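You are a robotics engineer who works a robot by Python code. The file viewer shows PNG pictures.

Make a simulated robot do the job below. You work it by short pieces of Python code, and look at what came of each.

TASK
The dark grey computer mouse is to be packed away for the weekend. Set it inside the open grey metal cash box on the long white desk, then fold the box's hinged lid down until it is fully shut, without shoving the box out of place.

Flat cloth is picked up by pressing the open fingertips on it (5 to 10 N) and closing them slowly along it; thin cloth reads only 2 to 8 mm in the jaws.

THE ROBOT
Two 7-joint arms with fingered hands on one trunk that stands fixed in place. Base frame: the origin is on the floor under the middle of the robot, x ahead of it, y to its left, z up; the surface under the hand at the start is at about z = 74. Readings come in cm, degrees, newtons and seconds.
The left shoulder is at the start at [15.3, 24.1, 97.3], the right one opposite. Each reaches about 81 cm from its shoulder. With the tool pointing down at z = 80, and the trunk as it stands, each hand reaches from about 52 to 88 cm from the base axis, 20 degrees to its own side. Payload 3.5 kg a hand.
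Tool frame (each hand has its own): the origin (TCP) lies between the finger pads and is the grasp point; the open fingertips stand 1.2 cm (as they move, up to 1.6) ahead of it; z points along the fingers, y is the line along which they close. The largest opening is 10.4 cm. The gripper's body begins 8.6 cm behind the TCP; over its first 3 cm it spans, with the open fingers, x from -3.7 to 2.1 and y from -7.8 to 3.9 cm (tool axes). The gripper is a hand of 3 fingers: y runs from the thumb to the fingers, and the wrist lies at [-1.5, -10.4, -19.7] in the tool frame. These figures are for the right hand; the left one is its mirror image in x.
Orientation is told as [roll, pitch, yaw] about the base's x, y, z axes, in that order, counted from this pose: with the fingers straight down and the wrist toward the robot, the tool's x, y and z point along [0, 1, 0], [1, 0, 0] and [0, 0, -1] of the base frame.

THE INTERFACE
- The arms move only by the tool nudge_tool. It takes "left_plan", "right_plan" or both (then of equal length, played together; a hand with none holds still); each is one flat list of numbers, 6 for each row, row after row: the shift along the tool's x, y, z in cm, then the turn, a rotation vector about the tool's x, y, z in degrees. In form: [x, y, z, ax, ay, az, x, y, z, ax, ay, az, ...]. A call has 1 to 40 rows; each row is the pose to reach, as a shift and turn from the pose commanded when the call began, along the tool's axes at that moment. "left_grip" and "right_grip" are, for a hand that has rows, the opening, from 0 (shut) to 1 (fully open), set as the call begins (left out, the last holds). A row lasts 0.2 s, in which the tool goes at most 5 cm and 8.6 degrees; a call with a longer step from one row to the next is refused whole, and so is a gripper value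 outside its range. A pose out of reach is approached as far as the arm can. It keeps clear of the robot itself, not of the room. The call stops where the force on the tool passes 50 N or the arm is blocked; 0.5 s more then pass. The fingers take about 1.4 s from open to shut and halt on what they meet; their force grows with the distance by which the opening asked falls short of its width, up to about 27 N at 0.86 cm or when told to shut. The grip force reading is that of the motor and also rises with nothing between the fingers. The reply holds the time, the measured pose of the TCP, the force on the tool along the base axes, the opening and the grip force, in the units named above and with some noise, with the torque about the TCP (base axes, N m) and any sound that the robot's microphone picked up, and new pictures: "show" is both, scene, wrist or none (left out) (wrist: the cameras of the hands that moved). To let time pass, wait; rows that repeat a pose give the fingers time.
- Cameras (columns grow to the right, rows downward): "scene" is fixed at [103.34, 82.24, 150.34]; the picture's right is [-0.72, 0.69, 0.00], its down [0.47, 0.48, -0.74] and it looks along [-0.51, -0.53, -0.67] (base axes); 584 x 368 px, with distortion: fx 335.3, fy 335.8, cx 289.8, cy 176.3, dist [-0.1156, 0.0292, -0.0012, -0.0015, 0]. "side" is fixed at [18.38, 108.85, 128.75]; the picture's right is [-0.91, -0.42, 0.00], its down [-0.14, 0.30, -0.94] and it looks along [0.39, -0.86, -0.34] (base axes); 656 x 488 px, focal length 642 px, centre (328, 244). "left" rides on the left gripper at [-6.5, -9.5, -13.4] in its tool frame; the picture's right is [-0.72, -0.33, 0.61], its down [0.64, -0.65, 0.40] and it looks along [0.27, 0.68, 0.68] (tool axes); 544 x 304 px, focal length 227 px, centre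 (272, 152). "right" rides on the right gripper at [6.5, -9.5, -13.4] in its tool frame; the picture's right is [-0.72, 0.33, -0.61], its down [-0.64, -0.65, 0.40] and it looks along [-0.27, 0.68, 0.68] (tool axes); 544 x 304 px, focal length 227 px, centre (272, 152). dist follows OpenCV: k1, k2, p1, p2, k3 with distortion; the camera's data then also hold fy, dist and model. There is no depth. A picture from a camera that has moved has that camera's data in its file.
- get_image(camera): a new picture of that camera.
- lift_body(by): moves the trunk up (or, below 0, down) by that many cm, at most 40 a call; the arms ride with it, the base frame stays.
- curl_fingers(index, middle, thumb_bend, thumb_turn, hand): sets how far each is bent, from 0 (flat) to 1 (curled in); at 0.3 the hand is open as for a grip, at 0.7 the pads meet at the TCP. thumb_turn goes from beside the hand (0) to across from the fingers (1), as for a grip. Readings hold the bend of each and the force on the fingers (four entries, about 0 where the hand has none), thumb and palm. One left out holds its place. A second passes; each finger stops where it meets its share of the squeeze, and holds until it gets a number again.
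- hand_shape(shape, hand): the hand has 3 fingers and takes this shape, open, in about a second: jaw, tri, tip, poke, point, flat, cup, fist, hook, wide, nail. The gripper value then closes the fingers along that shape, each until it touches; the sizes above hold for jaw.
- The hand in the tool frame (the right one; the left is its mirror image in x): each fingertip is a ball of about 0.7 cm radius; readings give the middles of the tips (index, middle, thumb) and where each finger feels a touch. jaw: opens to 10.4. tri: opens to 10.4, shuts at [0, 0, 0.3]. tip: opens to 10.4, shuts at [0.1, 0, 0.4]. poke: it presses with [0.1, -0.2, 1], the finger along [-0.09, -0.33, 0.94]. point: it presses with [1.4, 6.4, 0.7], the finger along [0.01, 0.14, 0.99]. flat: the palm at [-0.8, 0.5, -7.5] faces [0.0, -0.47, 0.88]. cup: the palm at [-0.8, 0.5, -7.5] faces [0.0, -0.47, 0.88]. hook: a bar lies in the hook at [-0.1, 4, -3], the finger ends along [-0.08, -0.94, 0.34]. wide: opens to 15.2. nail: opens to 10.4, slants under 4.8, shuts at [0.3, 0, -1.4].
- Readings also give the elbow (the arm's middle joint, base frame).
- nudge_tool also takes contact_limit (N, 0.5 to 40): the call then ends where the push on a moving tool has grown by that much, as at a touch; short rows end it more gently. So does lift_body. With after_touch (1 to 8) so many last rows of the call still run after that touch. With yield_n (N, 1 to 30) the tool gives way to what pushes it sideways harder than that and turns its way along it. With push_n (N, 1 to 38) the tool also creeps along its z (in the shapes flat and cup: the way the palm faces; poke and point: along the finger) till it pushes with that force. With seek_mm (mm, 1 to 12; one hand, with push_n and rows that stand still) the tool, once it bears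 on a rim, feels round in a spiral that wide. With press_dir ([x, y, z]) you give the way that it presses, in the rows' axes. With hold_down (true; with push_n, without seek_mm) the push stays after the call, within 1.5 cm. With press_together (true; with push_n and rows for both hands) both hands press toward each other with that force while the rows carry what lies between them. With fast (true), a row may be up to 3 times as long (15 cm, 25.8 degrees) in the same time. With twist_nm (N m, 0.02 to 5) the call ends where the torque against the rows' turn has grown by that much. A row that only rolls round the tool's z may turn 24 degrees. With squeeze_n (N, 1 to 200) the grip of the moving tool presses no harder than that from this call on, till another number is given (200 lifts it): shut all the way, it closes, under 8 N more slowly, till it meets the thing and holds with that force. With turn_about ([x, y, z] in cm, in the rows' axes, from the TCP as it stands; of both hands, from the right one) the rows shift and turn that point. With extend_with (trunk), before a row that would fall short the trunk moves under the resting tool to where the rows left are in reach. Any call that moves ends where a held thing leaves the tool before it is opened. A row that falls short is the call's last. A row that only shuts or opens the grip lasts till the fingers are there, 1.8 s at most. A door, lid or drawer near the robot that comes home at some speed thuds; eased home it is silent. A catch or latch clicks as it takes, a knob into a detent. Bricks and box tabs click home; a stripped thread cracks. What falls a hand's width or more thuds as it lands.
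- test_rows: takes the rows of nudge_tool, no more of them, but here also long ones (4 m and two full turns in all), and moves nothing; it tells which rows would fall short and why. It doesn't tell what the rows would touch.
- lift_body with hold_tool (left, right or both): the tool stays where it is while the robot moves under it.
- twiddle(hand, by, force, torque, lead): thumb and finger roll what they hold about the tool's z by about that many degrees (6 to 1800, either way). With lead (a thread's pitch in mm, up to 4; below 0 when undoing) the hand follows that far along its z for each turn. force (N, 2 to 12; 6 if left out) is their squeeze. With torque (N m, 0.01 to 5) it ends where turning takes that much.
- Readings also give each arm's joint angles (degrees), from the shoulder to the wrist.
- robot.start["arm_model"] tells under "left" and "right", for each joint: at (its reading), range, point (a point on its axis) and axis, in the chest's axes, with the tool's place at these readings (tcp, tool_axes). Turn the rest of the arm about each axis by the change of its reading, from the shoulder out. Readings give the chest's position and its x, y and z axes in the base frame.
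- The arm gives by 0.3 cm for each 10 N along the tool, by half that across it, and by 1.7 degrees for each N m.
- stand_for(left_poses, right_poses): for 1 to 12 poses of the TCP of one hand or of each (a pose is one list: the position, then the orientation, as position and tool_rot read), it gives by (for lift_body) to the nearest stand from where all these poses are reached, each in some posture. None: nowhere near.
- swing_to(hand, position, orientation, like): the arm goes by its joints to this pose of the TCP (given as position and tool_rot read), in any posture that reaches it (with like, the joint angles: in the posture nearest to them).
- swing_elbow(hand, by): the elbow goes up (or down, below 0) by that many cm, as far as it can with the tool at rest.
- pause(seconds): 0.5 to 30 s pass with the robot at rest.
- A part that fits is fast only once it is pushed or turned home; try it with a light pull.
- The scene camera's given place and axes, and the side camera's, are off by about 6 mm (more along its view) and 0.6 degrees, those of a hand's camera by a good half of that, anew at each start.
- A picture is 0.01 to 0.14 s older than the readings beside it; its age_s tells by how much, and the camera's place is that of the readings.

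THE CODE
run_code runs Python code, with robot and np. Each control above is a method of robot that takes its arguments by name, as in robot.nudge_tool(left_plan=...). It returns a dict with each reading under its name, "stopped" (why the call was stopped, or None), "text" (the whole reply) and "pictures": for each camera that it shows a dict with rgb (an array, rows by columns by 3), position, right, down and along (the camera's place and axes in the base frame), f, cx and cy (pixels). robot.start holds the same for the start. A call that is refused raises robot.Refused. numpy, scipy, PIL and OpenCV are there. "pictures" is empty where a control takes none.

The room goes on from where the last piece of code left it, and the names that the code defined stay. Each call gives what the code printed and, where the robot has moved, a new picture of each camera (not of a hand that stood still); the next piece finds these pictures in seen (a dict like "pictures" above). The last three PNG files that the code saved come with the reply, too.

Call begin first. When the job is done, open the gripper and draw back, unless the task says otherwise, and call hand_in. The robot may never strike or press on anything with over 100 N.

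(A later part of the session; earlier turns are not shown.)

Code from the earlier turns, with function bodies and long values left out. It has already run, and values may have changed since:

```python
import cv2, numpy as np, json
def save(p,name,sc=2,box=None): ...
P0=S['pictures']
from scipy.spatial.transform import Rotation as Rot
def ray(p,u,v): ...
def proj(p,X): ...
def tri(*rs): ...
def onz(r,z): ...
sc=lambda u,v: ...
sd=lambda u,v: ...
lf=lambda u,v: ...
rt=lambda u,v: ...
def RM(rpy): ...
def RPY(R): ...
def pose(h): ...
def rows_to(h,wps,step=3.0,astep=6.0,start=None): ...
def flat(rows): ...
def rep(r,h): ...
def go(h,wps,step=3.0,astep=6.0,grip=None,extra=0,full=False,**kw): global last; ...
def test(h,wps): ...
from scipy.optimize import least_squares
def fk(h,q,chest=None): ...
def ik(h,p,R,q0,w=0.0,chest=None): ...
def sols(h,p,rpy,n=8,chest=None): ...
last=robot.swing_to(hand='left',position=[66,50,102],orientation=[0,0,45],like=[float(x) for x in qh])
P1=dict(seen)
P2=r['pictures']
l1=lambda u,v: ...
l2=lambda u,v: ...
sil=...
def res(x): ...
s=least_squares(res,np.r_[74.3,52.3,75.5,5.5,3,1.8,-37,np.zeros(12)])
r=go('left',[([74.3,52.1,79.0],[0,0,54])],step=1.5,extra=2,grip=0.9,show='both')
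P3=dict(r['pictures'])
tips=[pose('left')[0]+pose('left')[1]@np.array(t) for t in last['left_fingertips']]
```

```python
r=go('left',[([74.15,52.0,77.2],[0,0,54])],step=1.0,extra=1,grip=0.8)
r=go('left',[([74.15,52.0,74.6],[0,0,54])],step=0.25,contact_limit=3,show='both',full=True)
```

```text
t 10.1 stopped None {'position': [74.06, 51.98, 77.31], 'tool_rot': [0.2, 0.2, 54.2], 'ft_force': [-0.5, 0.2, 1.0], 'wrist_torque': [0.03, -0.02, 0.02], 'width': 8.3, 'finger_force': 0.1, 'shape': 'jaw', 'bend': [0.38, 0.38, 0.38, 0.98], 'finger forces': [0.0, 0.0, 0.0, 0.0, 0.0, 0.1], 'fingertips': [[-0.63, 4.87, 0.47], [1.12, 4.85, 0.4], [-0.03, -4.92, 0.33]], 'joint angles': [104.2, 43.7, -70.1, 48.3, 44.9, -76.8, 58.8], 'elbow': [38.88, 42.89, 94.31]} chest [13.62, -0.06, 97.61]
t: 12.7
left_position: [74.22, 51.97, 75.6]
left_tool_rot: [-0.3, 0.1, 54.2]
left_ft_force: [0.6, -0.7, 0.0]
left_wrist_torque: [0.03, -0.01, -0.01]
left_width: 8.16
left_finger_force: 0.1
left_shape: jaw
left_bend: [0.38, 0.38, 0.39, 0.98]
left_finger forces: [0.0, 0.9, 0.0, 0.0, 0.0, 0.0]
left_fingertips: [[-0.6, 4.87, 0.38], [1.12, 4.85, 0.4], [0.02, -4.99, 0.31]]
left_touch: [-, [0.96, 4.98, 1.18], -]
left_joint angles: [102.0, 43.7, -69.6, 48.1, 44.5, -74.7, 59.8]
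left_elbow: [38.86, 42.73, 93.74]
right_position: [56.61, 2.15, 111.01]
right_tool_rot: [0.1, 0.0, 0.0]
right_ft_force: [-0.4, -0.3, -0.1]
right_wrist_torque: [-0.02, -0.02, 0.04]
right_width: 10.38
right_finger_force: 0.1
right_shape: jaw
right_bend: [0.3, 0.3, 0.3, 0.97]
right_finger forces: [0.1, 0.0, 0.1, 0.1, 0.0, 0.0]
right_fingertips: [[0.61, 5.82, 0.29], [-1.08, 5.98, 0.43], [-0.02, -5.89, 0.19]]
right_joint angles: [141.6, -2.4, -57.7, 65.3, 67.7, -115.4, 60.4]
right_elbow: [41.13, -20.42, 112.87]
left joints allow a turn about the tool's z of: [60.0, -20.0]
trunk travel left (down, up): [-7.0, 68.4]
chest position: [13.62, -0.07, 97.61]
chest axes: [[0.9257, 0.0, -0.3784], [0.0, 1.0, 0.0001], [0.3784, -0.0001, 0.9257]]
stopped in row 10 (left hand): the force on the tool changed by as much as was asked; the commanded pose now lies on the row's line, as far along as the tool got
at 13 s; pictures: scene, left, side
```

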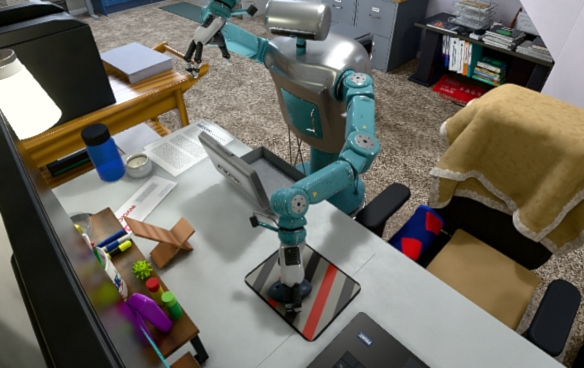

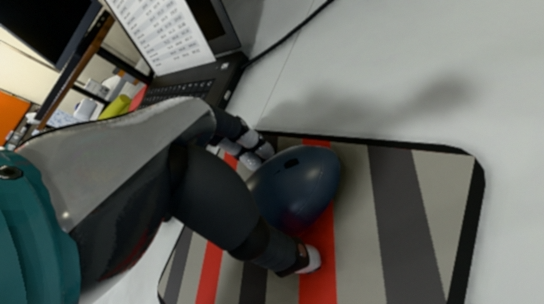

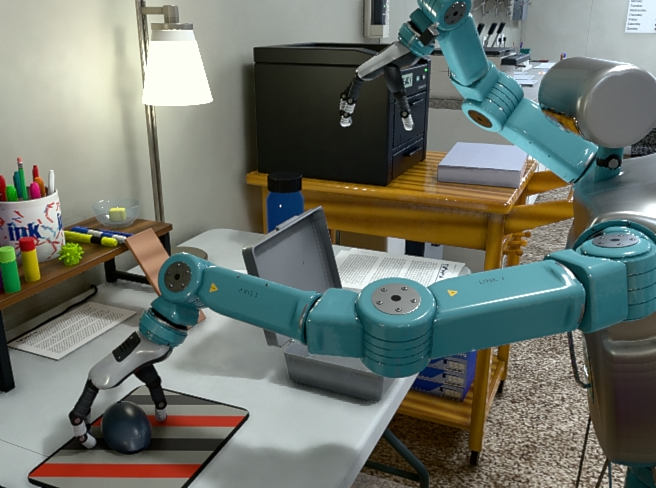

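```python
last=robot.nudge_tool(left_plan=[0,0,-0.12,0,0,0]*2)
last=robot.nudge_tool(left_plan=[0,0,0,0,0,0]*10,left_grip=0.0,squeeze_n=10,show='wrist');rep(last,'left')
p=robot.get_image(camera='side')['pictures']['side']
save(p,'a.png',5,(30,330,220,480))
save(last['pictures']['left'],'b.png',4,(190,70,420,304))
```

```text
t 16.8 stopped None {'position': [74.08, 51.88, 75.6], 'tool_rot': [-0.3, 0.2, 54.2], 'ft_force': [-0.6, -0.1, 0.4], 'mean force': [0.26, 0.08, 0.38], 'wrist_torque': [-0.05, -0.02, 0.02], 'width': 5.66, 'finger_force': 10.6, 'shape': 'jaw', 'bend': [0.48, 0.48, 0.49, 1.0], 'finger forces': [6.5, 2.8, 0.1, 0.0, 9.4, 0.1], 'fingertips': [[-0.62, 3.49, 0.4], [1.1, 3.71, 0.36], [0.0, -3.69, 0.34]], 'touch': [[-0.59, 3.07, 0.43], [1.13, 3.16, 0.48], [0.01, -3.17, 0.4]], 'joint angles': [102.0, 43.9, -69.5, 48.5, 44.6, -75.0, 59.8], 'elbow': [38.96, 43.08, 93.76]} chest [13.62, -0.06, 97.61]
at 17 s; pictures: scene, left, side, a.png, b.png
```

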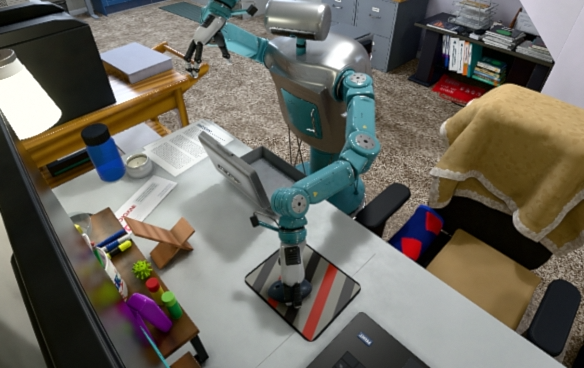

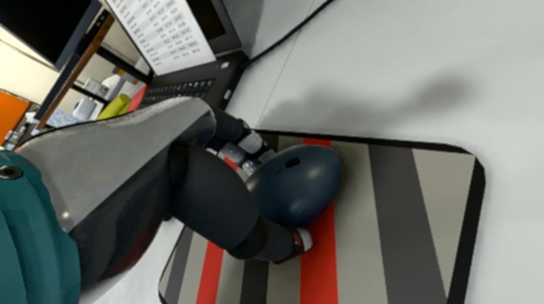

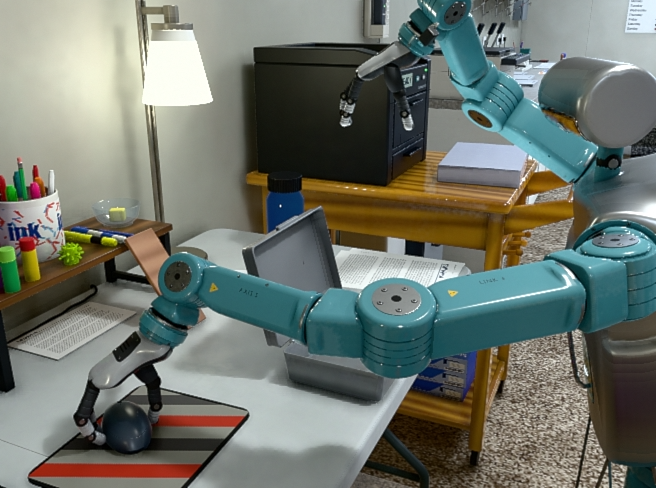

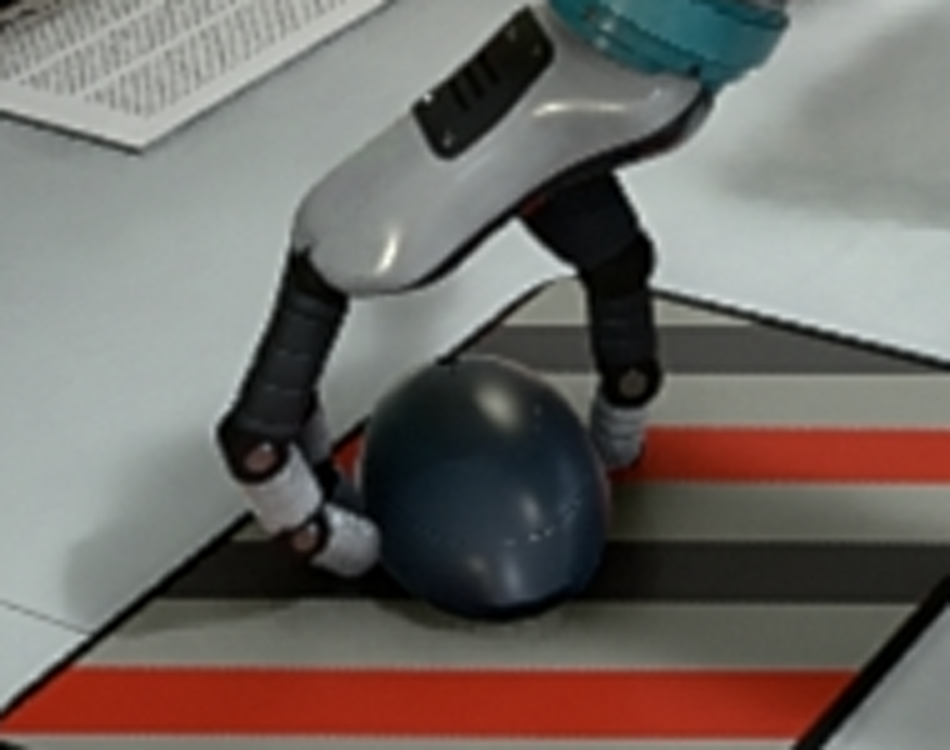

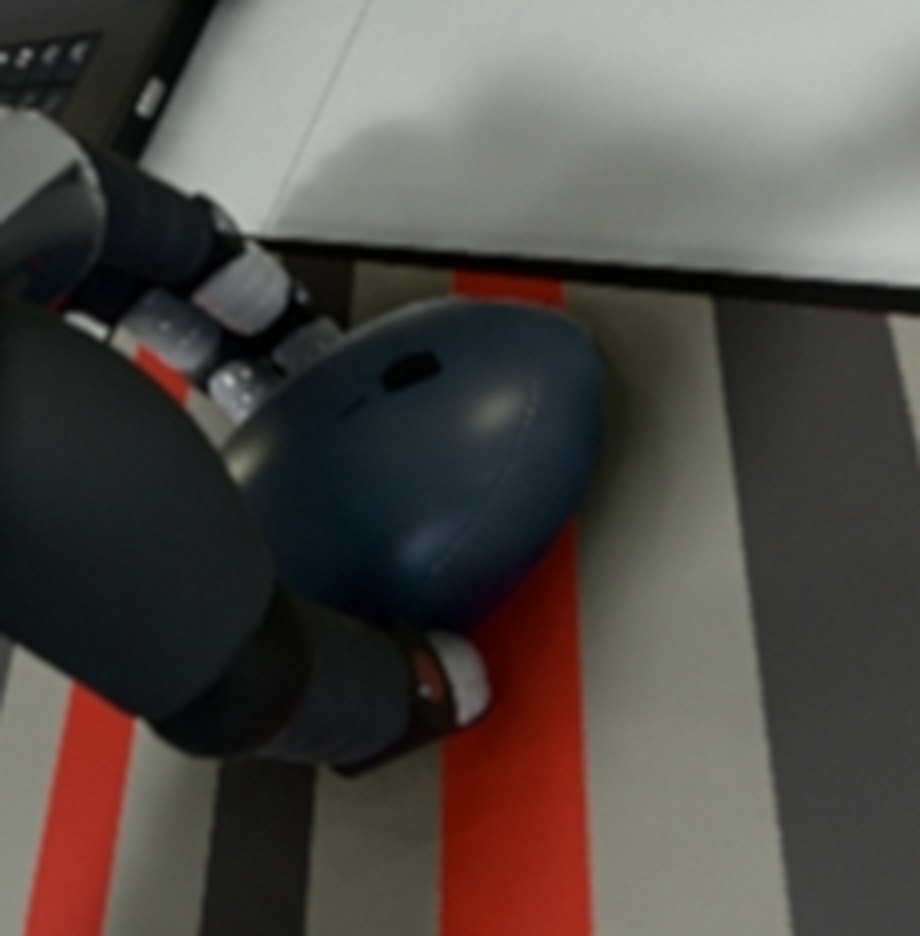

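```python
r=go('left',[([74.1,51.9,80],[0,0,54])],step=0.6,extra=4,show='wrist')
p=robot.get_image(camera='side')['pictures']['side']
save(p,'a.png',5,(30,310,220,480))
save(last['pictures']['left'],'b.png',4,(190,70,420,304))
```

```text
t 19.3 stopped None {'position': [74.18, 51.83, 79.95], 'tool_rot': [0.2, -0.3, 53.8], 'ft_force': [0.3, -1.0, -0.2], 'mean force': [0.0, 0.26, -0.74], 'wrist_torque': [0.01, -0.01, 0.04], 'width': 5.67, 'finger_force': 10.2, 'shape': 'jaw', 'bend': [0.48, 0.48, 0.49, 1.0], 'finger forces': [6.3, 3.3, 0.0, 0.0, 9.0, 0.1], 'fingertips': [[-0.53, 3.53, 0.42], [1.1, 3.71, 0.36], [0.0, -3.69, 0.34]], 'touch': [[-0.46, 3.01, 0.46], [1.02, 3.05, 0.48], [0.0, -3.16, 0.41]], 'joint angles': [106.4, 43.4, -68.4, 48.6, 44.0, -79.4, 56.8], 'elbow': [39.29, 42.69, 95.54]} chest [13.63, -0.06, 97.61]
at 19 s; pictures: scene, left, side, a.png, b.png
```

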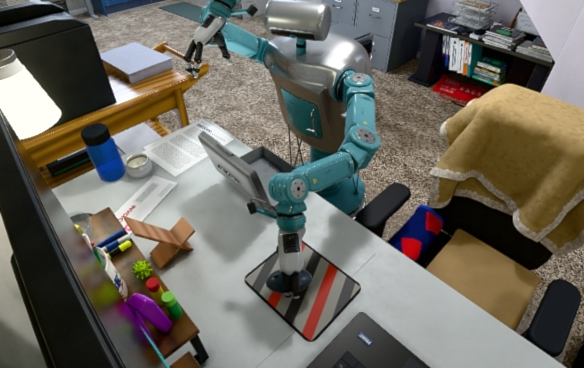

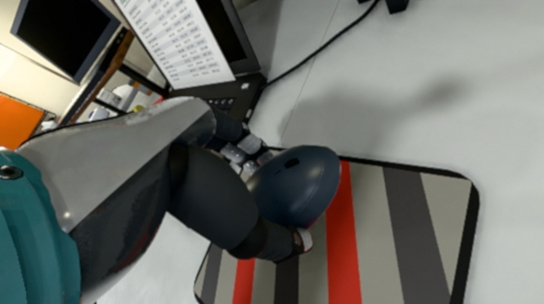

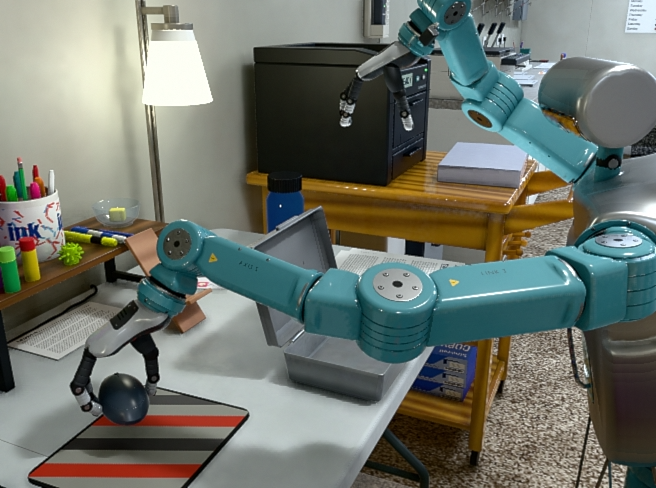

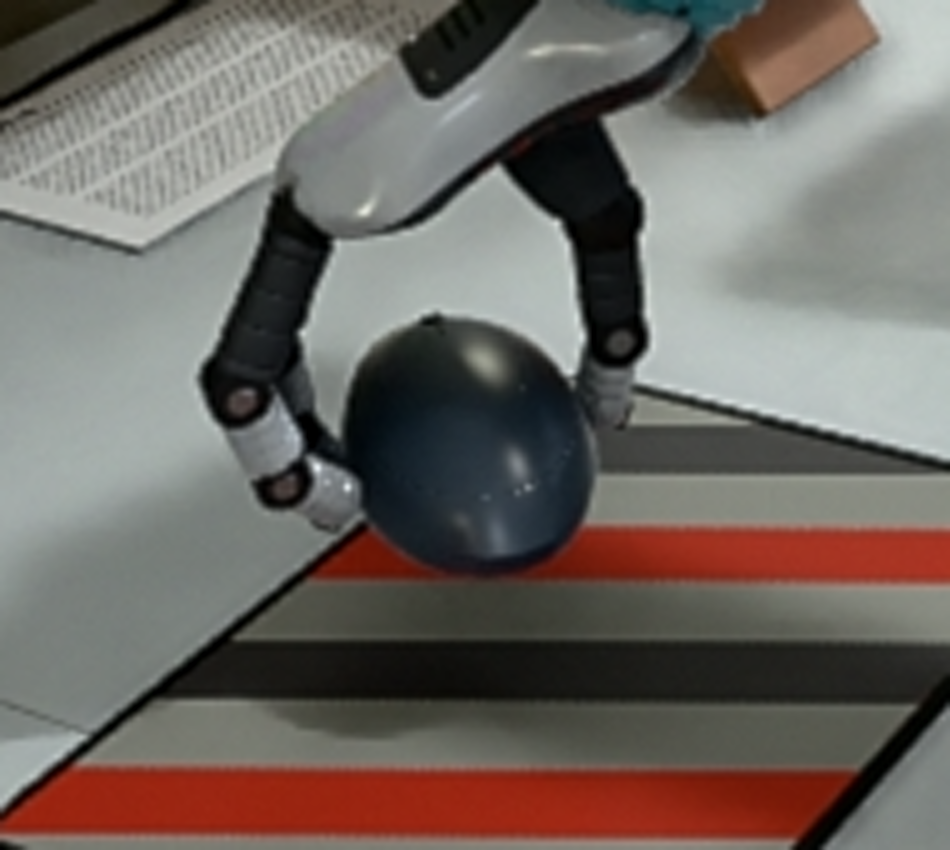

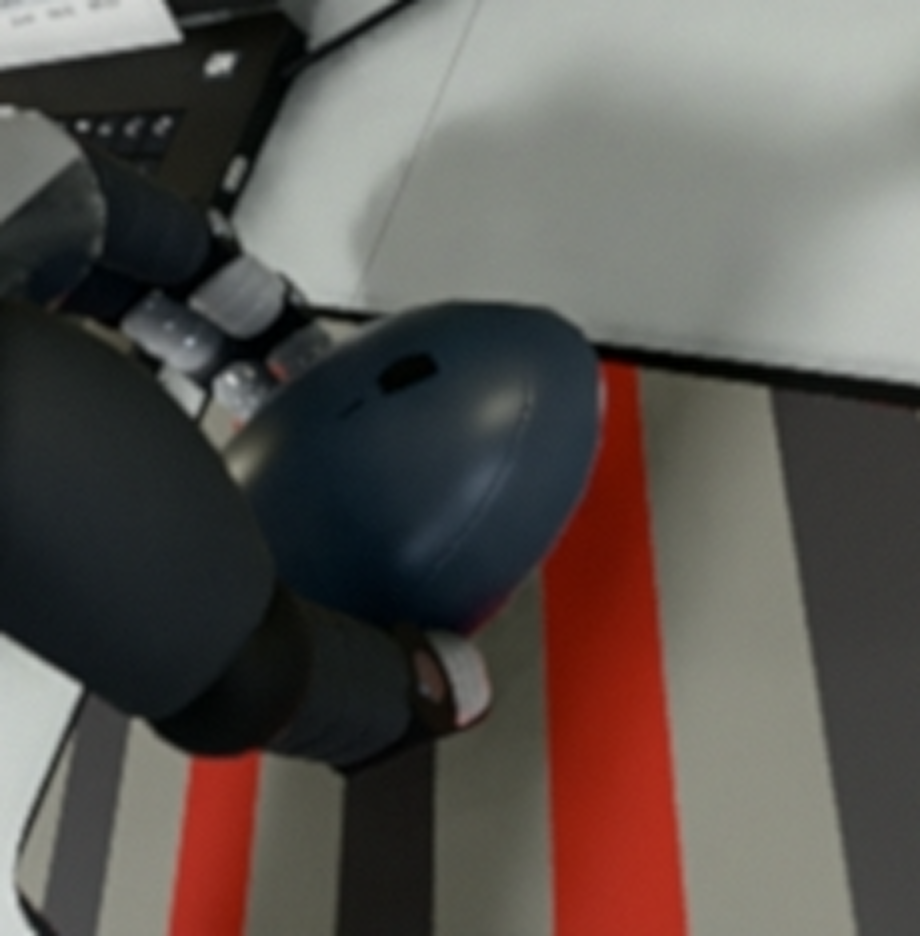

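```python
W=[([70,51,85],[0,0,40]),([60,47,85],[0,0,10]),([52.5,40,85],[0,0,0]),([52.5,21,85],[0,0,-5]),([52.5,21,75.6],[0,0,-5])]
test('left',W)
q=np.array(last['left_joint angles'])
for p,r_ in W:
    q,e=ik('left',np.array(p,float),RM(r_),q,0.02);print(q.round(0),round(e,2),fk('left',q)[2][[3,5]].round(0))
```

```text
every row is in reach
left fingertips at the last pose, as now bent (base frame): [[56.0, 20.2, 75.3], [56.3, 21.8, 75.3], [48.9, 21.3, 75.4]]
[108.  57. -66.  69.  52. -83.  48.] 0.0 [[ 34.  48.  97.]
 [ 61.  45. 105.]]
[103.  80. -65. 100.  73. -74.  30.] 0.0 [[ 23.  53.  97.]
 [ 49.  47. 105.]]
[103.  90. -64. 123.  79. -73.  35.] 0.0 [[ 18.  54.  98.]
 [ 42.  42. 105.]]
[ 97.  56. -54. 134.  65. -98.  63.] 0.0 [[ 34.  48.  94.]
 [ 42.  23. 105.]]
[ 85.  60. -64. 137.  49. -86.  66.] 0.0 [[32. 49. 90.]
 [42. 23. 95.]]
at 19 s; pictures: scene, side
```

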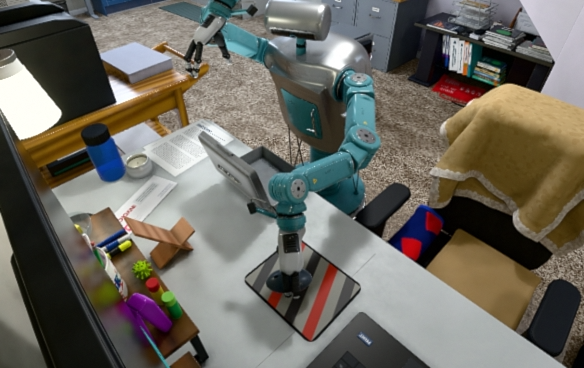

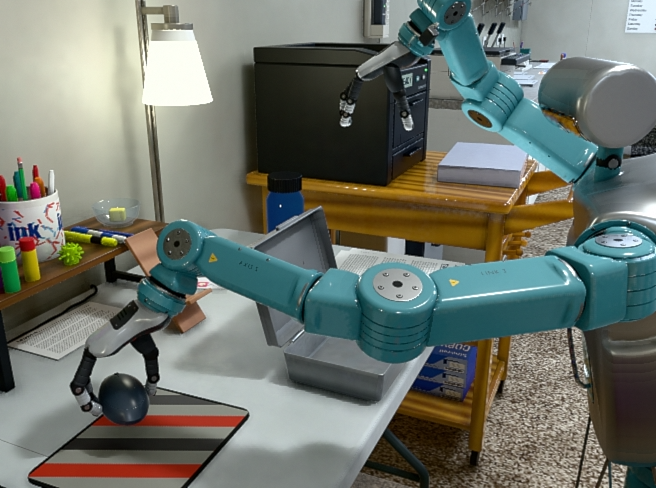

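```python
r=go('left',W[:3],step=1.5,astep=4,extra=2,show='wrist')
P4=dict(r['pictures']);P4['right']=robot.get_image(camera='right')['pictures']['right']
```

```text
t 23.8 stopped None {'position': [52.58, 40.17, 84.87], 'tool_rot': [-0.2, 0.0, 0.3], 'ft_force': [-1.0, 0.5, -0.8], 'mean force': [-0.33, -0.25, -1.13], 'wrist_torque': [0.02, 0.02, 0.02], 'width': 5.67, 'finger_force': 9.8, 'shape': 'jaw', 'bend': [0.48, 0.48, 0.49, 1.0], 'finger forces': [6.0, 2.8, 0.1, 0.0, 8.8, 0.0], 'fingertips': [[-0.59, 3.54, 0.35], [1.05, 3.55, 0.35], [0.0, -3.69, 0.34]], 'touch': [[-0.61, 3.17, 0.58], [1.03, 3.03, 0.57], [-0.03, -3.22, 0.4]], 'joint angles': [98.7, 90.5, -59.9, 122.9, 78.8, -72.6, 34.6], 'elbow': [18.17, 54.3, 97.55]} chest [13.66, 0.02, 97.44]
at 24 s; pictures: scene, left, side
```

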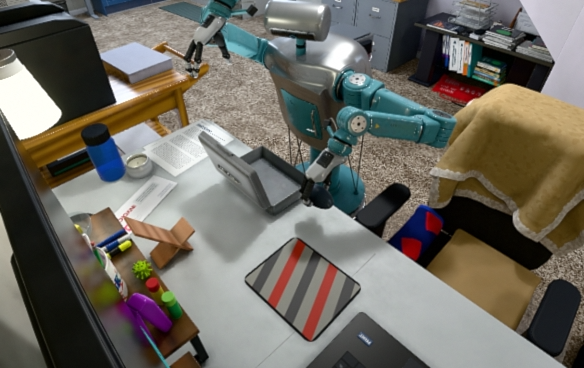

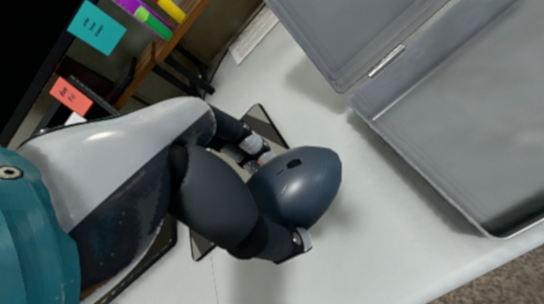

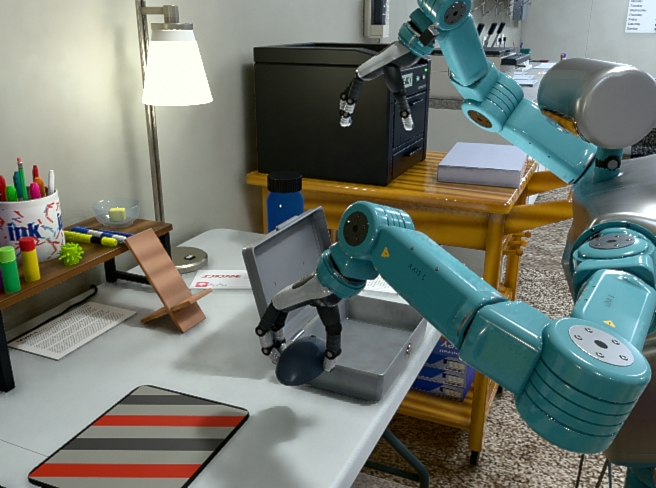

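```python
P4['side']=seen['side']
save(P4['left'],'a.png',4,(280,0,544,270))
save(P4['right'],'b.png',4,(0,10,240,304))
save(P4['side'],'c.png',5,(230,195,440,410))
tips=[pose('left')[0]+pose('left')[1]@np.array(t) for t in last['left_fingertips']]
print((proj(P4['side'],tips)-[230,195])*5)
```

```text
[[297.77217999 797.17294337]
 [269.52919784 824.48259355]
 [527.76926319 862.55153004]]
at 24 s; pictures: a.png, b.png, c.png
```

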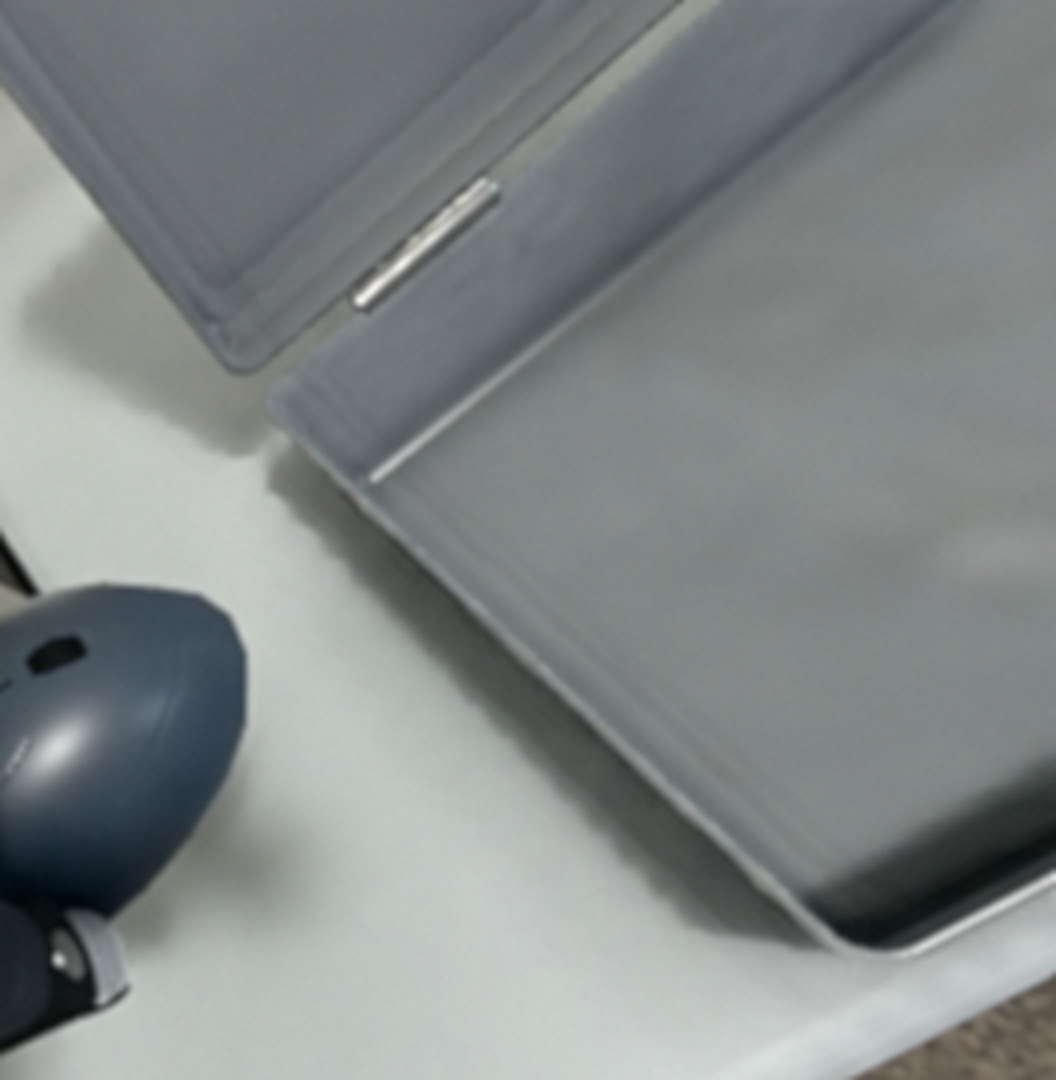

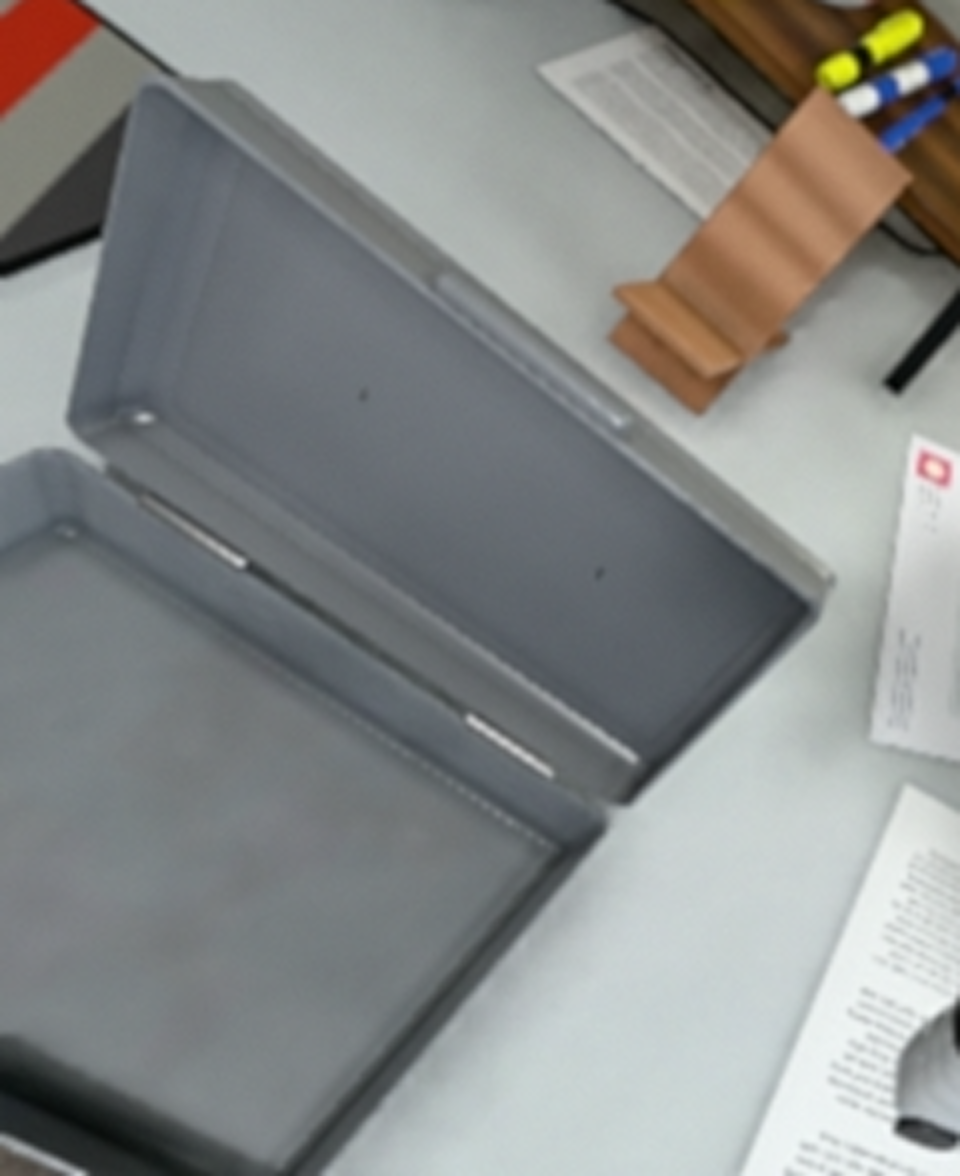

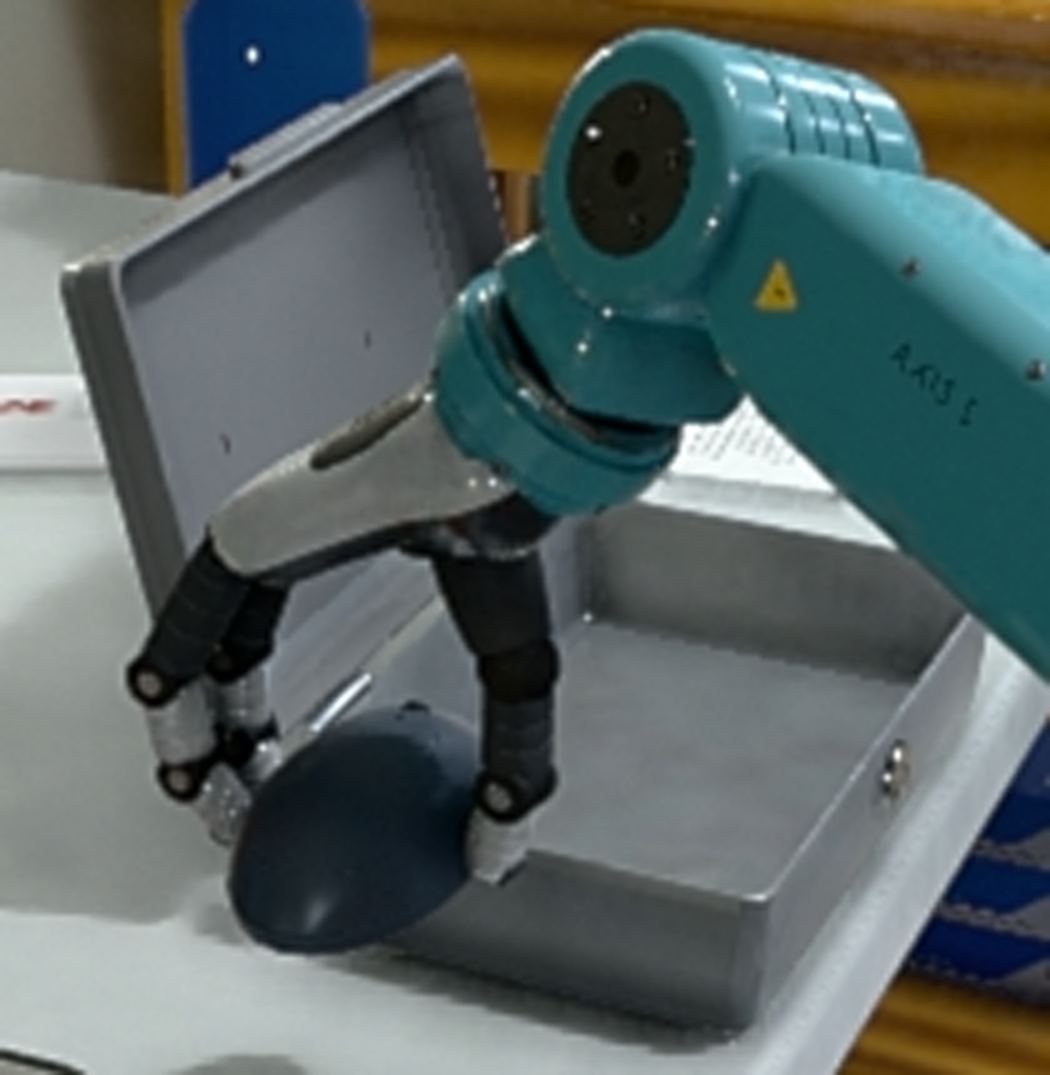

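```python
def fixside(p):
    p=dict(p);p['cx']=328-7.3;p['cy']=244-1.8;return p
SD=fixside(P0['side'])
sd=lambda u,v:ray(SD,u/3,170+v/3)
l4=lambda u,v:ray(P4['left'],280+u/4,v/4)
r4=lambda u,v:ray(P4['right'],u/4,10+v/4)
print('hinge+y',tri(sd(853,540),lf(503,582),l4(268,403),r4(45,450)))
print('hinge-y',tri(sd(1030,370),lf(888,292),r4(606,822)))
print('front+y',tri(sd(1148,615),lf(716,792),l4(872,953)))
print('front-y',onz(sd(1287,417),79.5))
print('knuckle1',tri(sd(878,513),lf(543,541),l4(360,303),r4(140,497)),tri(sd(911,481),lf(605,498),l4(492,188),r4(246,566)))
print('knuckle2',tri(sd(983,411),lf(757,376),r4(468,716)),tri(sd(1008,387),lf(820,330),r4(553,775)))
print('lid+y',tri(sd(757,235),lf(357,395),r4(148,88)))
print('lid-y',tri(sd(962,110),lf(778,22),r4(820,607)))
print('lid out +y',tri(sd(728,240),lf(343,383),r4(222,80)))
print('rivets',tri(sd(826,342),lf(508,386),r4(363,395)),tri(sd(910,279),lf(669,253),r4(600,573)))
print('tab',tri(sd(831,174),lf(482,262),r4(437,281)),tri(sd(893,136),r4(628,422)))
```

```text
hinge+y (array([60.67, 30.63, 79.19]), [0.14, 0.22, 0.11, 0.29])
hinge-y (array([60.74,  5.99, 78.81]), [0.27, 0.12, 0.21])
front+y (array([44.44, 30.76, 79.05]), [0.09, 0.1, 0.15])
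front-y [44.07  7.1  79.5 ]
knuckle1 (array([61.04, 27.38, 79.29]), [0.2, 0.22, 0.11, 0.17]) (array([61.07, 23.27, 79.17]), [0.17, 0.12, 0.25, 0.2])
knuckle2 (array([61.07, 13.23, 79.19]), [0.06, 0.18, 0.13]) (array([61.13,  9.17, 78.92]), [0.1, 0.31, 0.3])
lid+y (array([65.73, 30.47, 95.14]), [0.27, 0.22, 0.24])
lid-y (array([65.77,  5.95, 95.24]), [0.16, 0.27, 0.17])
lid out +y (array([67.68, 30.38, 94.63]), [0.18, 0.28, 0.2])
rivets (array([66.08, 23.44, 86.74]), [0.13, 0.22, 0.13]) (array([66.05, 12.98, 86.7 ]), [0.12, 0.24, 0.15])
tab (array([66.28, 21.75, 95.75]), [0.19, 0.22, 0.21]) (array([66.17, 14.6 , 96.15]), [0.06, 0.06])
at 24 s; pictures: none, as the robot has not moved
```

```python
r=go('left',[([52,20,84.5],[0,0,-2]),([52,20,81.5],[0,0,-2])],step=1.2,extra=2,show='wrist')
P5=dict(r['pictures']);P5['right']=robot.get_image(camera='right')['pictures']['right']
save(P5['right'],'b.png',3,(0,10,280,304))
```

```text
t 28.3 stopped None {'position': [52.0, 19.86, 81.67], 'tool_rot': [0.0, 0.0, -2.1], 'ft_force': [-0.5, 0.2, -0.6], 'mean force': [0.43, -0.29, -1.19], 'wrist_torque': [-0.01, 0.0, 0.0], 'width': 5.67, 'finger_force': 9.7, 'shape': 'jaw', 'bend': [0.48, 0.48, 0.48, 1.0], 'finger forces': [6.4, 2.6, 0.1, 0.0, 9.2, 0.0], 'fingertips': [[-0.59, 3.54, 0.35], [1.11, 3.61, 0.36], [-0.07, -3.73, 0.29]], 'touch': [[-0.62, 3.1, 0.56], [1.09, 3.14, 0.54], [0.02, -3.25, 0.38]], 'joint angles': [101.4, 57.0, -66.4, 137.6, 60.5, -94.1, 72.2], 'elbow': [34.03, 48.01, 94.28]} chest [13.78, 0.12, 97.33]
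at 28 s; pictures: scene, left, side, b.png
```

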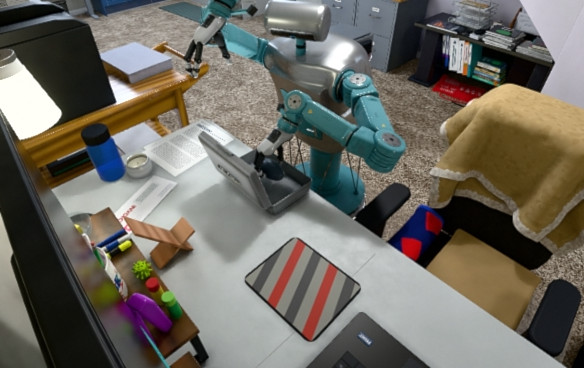

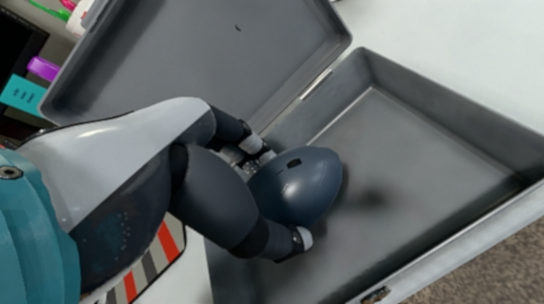

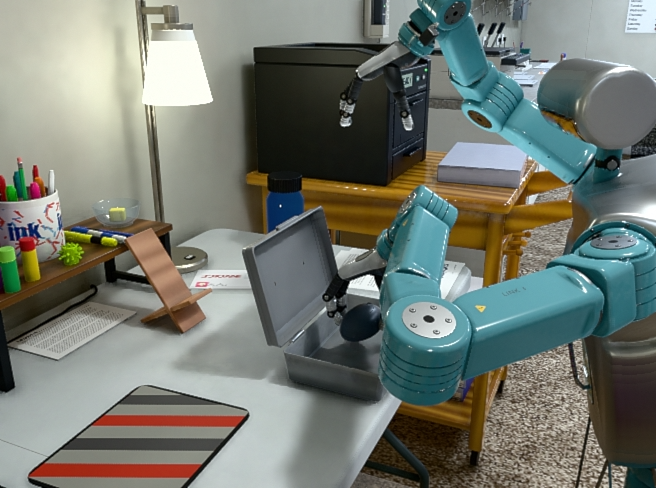

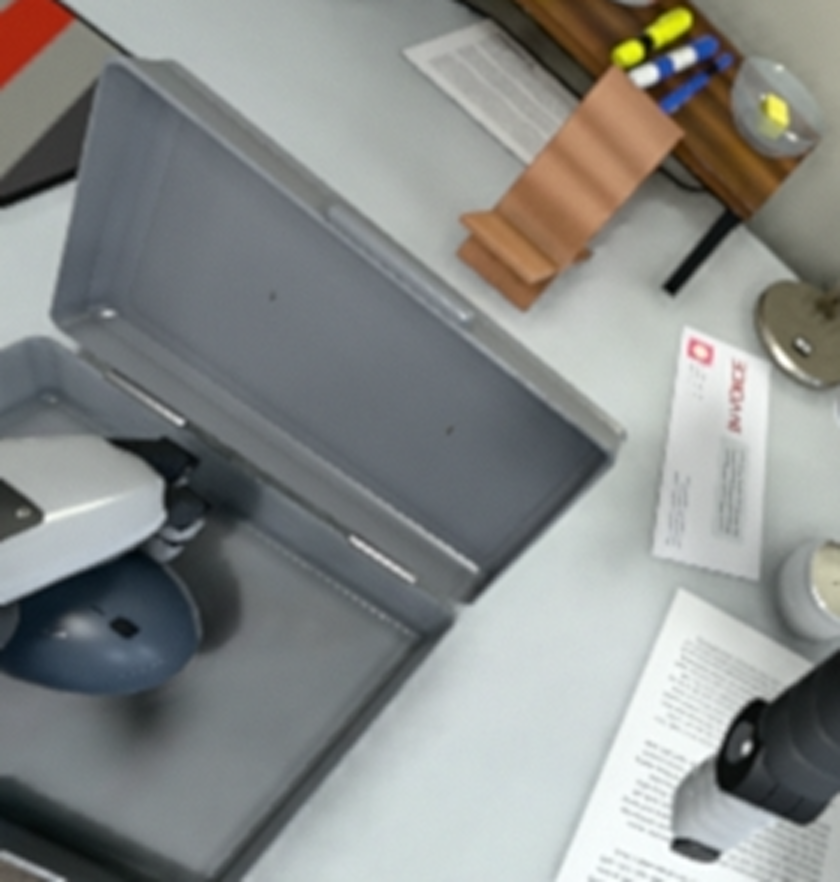

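```python
r=go('left',[([52,19.8,77.2],[0,0,-2])],step=0.8,contact_limit=4)
r=go('left',[([52,19.8,74.6],[0,0,-2])],step=0.15,contact_limit=2.5,show='wrist')
print(r['text'][-250:])
```

```text
t 30.5 stopped None {'position': [51.78, 19.79, 77.18], 'tool_rot': [0.0, 0.1, -2.1], 'ft_force': [-0.4, -0.3, -0.8], 'wrist_torque': [0.02, 0.01, -0.01], 'width': 5.61, 'finger_force': 9.8, 'shape': 'jaw', 'bend': [0.48, 0.48, 0.48, 1.0], 'finger forces': [6.3, 2.6, 0.1, 0.0, 8.8, 0.1], 'fingertips': [[-0.59, 3.54, 0.35], [1.01, 3.62, 0.41], [0.03, -3.72, 0.3]], 'touch': [[-0.47, 3.04, 0.49], [1.05, 3.04, 0.49], [-0.06, -3.3, 0.47]], 'joint angles': [95.2, 58.0, -71.3, 138.4, 51.4, -89.6, 73.7], 'elbow': [33.34, 48.42, 92.45]} chest [13.64, 0.03, 97.63]
t 33.5 stopped stopped in row 12 (left hand): the force on the tool changed by as much as was asked; the commanded pose now lies on the row's line, as far along as the tool got {'position': [52.09, 19.78, 75.71], 'tool_rot': [0.0, 0.1, -2.1], 'ft_force': [-0.6, -0.3, 1.4], 'wrist_torque': [0.0, 0.03, 0.01], 'width': 5.65, 'finger_force': 10.0, 'shape': 'jaw', 'bend': [0.48, 0.48, 0.48, 0.99], 'finger forces': [6.5, 2.6, 0.0, 0.0, 9.3, 0.1], 'fingertips': [[-0.59, 3.54, 0.35], [0.99, 3.49, 0.39], [-0.11, -3.67, 0.32]], 'touch': [[-0.52, 3.06, 0.56], [1.02, 2.96, 0.62], [-0.03, -3.23, 0.49]], 'joint angles': [93.3, 57.9, -72.2, 137.7, 48.9, -88.2, 73.6], 'elbow': [33.32, 48.15, 91.67]} chest [13.63, 0.03, 97.63]
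.03, 97.63]
chest axes: [[0.9257, 0.0, -0.3783], [0.0, 1.0, 0.0], [0.3783, 0.0, 0.9257]]
stopped in row 12 (left hand): the force on the tool changed by as much as was asked; the commanded pose now lies on the row's line, as far along as the tool got
at 33 s; pictures: scene, left, side
```

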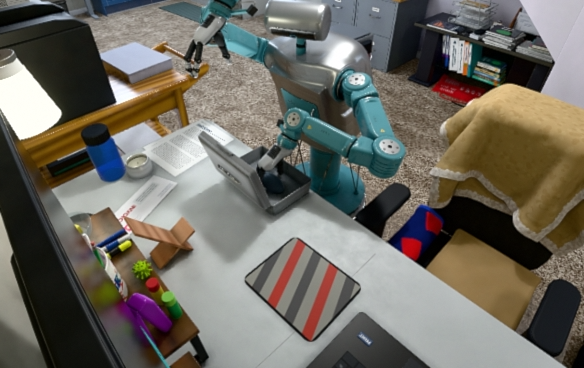

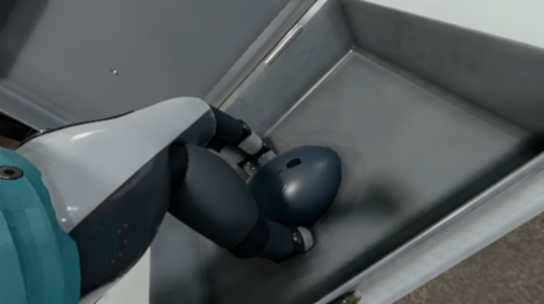

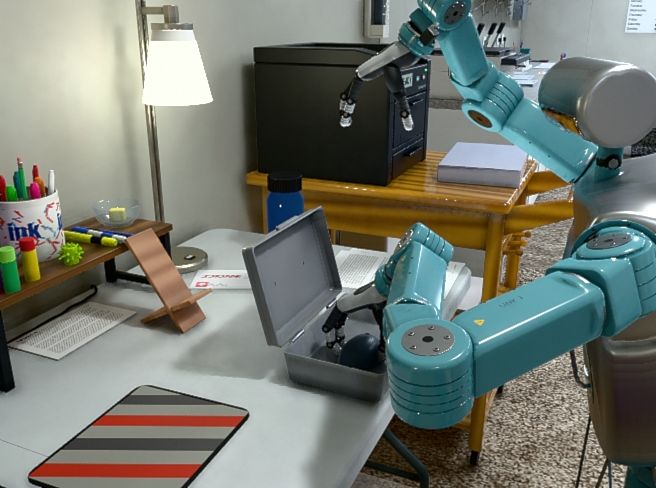

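```python
last=robot.nudge_tool(left_plan=[0,0,0,0,0,0]*5,left_grip=0.74);rep(last,'left')
r=go('left',[([52,19.8,80],[0,0,-2])],step=0.7,contact_limit=4)
r=go('left',[([52,20.5,88],[0,0,-2])],step=1.5,extra=1,show='wrist')
P6=dict(r['pictures']);P6['right']=robot.get_image(camera='right')['pictures']['right']
save(P6['right'],'b.png',3,(0,10,280,304))
```

```text
t 35.4 stopped None {'position': [52.08, 19.78, 75.69], 'tool_rot': [0.0, 0.0, -2.1], 'ft_force': [-0.1, -0.7, -0.3], 'mean force': [-0.24, 0.05, 0.31], 'wrist_torque': [0.01, 0.0, -0.01], 'width': 7.83, 'finger_force': 0.0, 'shape': 'jaw', 'bend': [0.4, 0.4, 0.4, 0.99], 'finger forces': [0.1, 0.1, 0.0, 0.0, 0.0, 0.0], 'fingertips': [[-0.6, 4.52, 0.43], [1.12, 4.53, 0.34], [-0.01, -4.73, 0.36]], 'joint angles': [93.3, 57.9, -72.2, 137.7, 48.8, -88.2, 73.6], 'elbow': [33.32, 48.15, 91.67]} chest [13.63, 0.03, 97.63]
t 37.7 stopped None {'position': [51.91, 19.71, 80.06], 'tool_rot': [0.0, 0.1, -2.2], 'ft_force': [0.2, -0.3, 0.3], 'wrist_torque': [0.0, 0.02, 0.0], 'width': 7.83, 'finger_force': 0.1, 'shape': 'jaw', 'bend': [0.4, 0.4, 0.4, 0.99], 'finger forces': [0.1, 0.0, 0.1, 0.1, 0.0, 0.1], 'fingertips': [[-0.6, 4.52, 0.43], [1.12, 4.53, 0.34], [-0.01, -4.73, 0.36]], 'joint angles': [98.5, 56.9, -67.5, 137.6, 57.1, -92.8, 72.3], 'elbow': [33.9, 47.86, 93.58]} chest [13.63, 0.03, 97.63]
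t 39.5 stopped None {'position': [51.89, 20.78, 87.89], 'tool_rot': [-0.1, 0.0, -1.6], 'ft_force': [0.4, -0.2, 0.0], 'wrist_torque': [-0.02, 0.01, 0.0], 'width': 7.83, 'finger_force': 0.1, 'shape': 'jaw', 'bend': [0.4, 0.4, 0.4, 0.99], 'finger forces': [0.0, 0.0, 0.0, 0.1, 0.0, 0.1], 'fingertips': [[-0.6, 4.52, 0.43], [1.12, 4.53, 0.34], [-0.01, -4.73, 0.36]], 'joint angles': [108.7, 55.5, -60.8, 133.5, 70.7, -99.6, 69.2], 'elbow': [34.57, 47.63, 97.38]} chest [13.62, 0.01, 97.63]
at 39 s; pictures: scene, left, side, b.png
```

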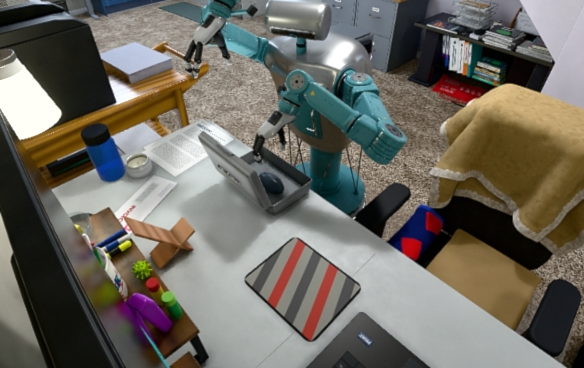

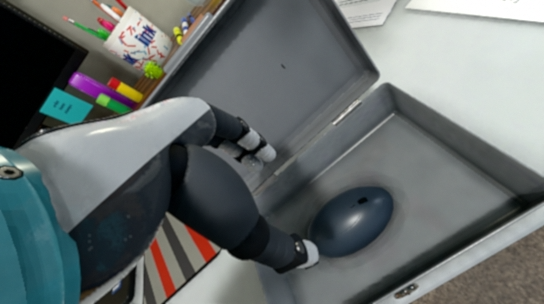

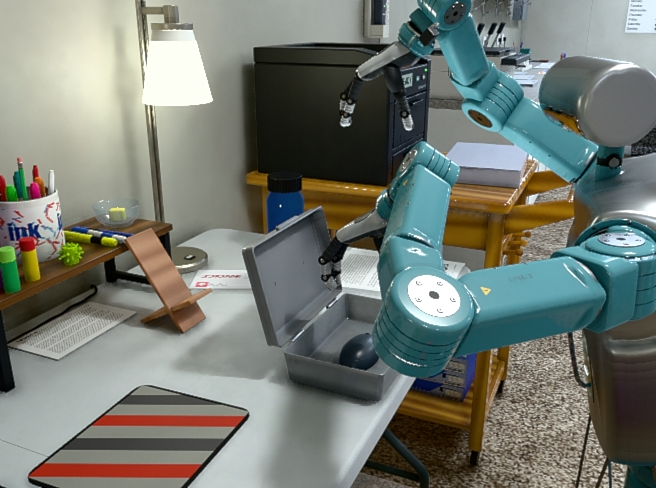

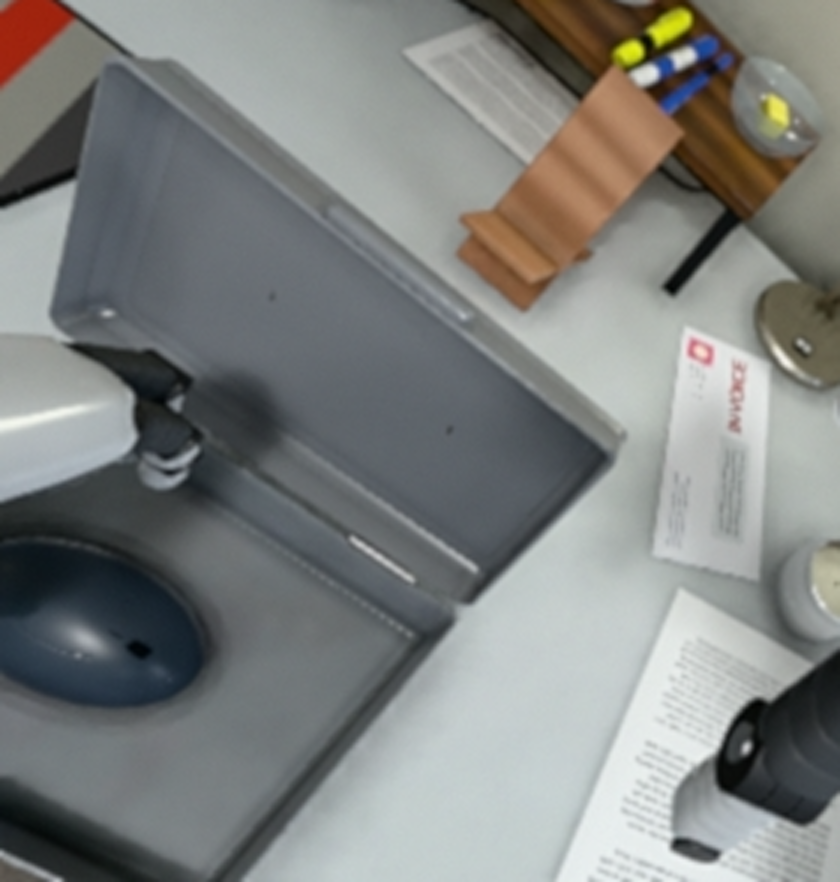

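```python
last=robot.lift_body(by=15);print(last['text'])
```

```text
t: 41.9
left_position: [52.16, 20.68, 102.94]
left_tool_rot: [0.4, -0.2, -1.7]
left_ft_force: [-0.3, 0.3, -0.4]
left_wrist_torque: [-0.02, 0.01, 0.02]
left_width: 7.83
left_finger_force: 0.0
left_shape: jaw
left_bend: [0.4, 0.4, 0.4, 0.99]
left_finger forces: [0.0, 0.1, 0.0, 0.0, 0.0, 0.0]
left_fingertips: [[-0.6, 4.52, 0.43], [1.12, 4.53, 0.34], [-0.01, -4.73, 0.36]]
left_joint angles: [84.8, 44.6, -47.0, 120.0, 58.6, -105.2, 55.1]
left_elbow: [31.87, 43.66, 107.45]
right_position: [56.86, 2.08, 125.88]
right_tool_rot: [0.0, -0.3, 0.0]
right_ft_force: [0.0, -0.3, 0.0]
right_wrist_torque: [0.01, 0.02, 0.01]
right_width: 10.38
right_finger_force: 0.0
right_shape: jaw
right_bend: [0.3, 0.3, 0.3, 0.97]
right_finger forces: [0.1, 0.0, 0.0, 0.0, 0.1, 0.0]
right_fingertips: [[0.61, 5.82, 0.29], [-1.08, 5.98, 0.43], [-0.02, -5.89, 0.19]]
right_joint angles: [126.0, -12.0, -43.1, 45.9, 43.2, -112.5, 42.4]
right_elbow: [34.85, -15.77, 125.92]
trunk travel left (down, up): [-22.0, 53.4]
chest position: [7.33, -0.06, 112.52]
chest axes: [[0.9795, 0.0, -0.2013], [0.0, 1.0, 0.0], [0.2013, 0.0, 0.9795]]
at 42 s; pictures: scene, right, left, side
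```

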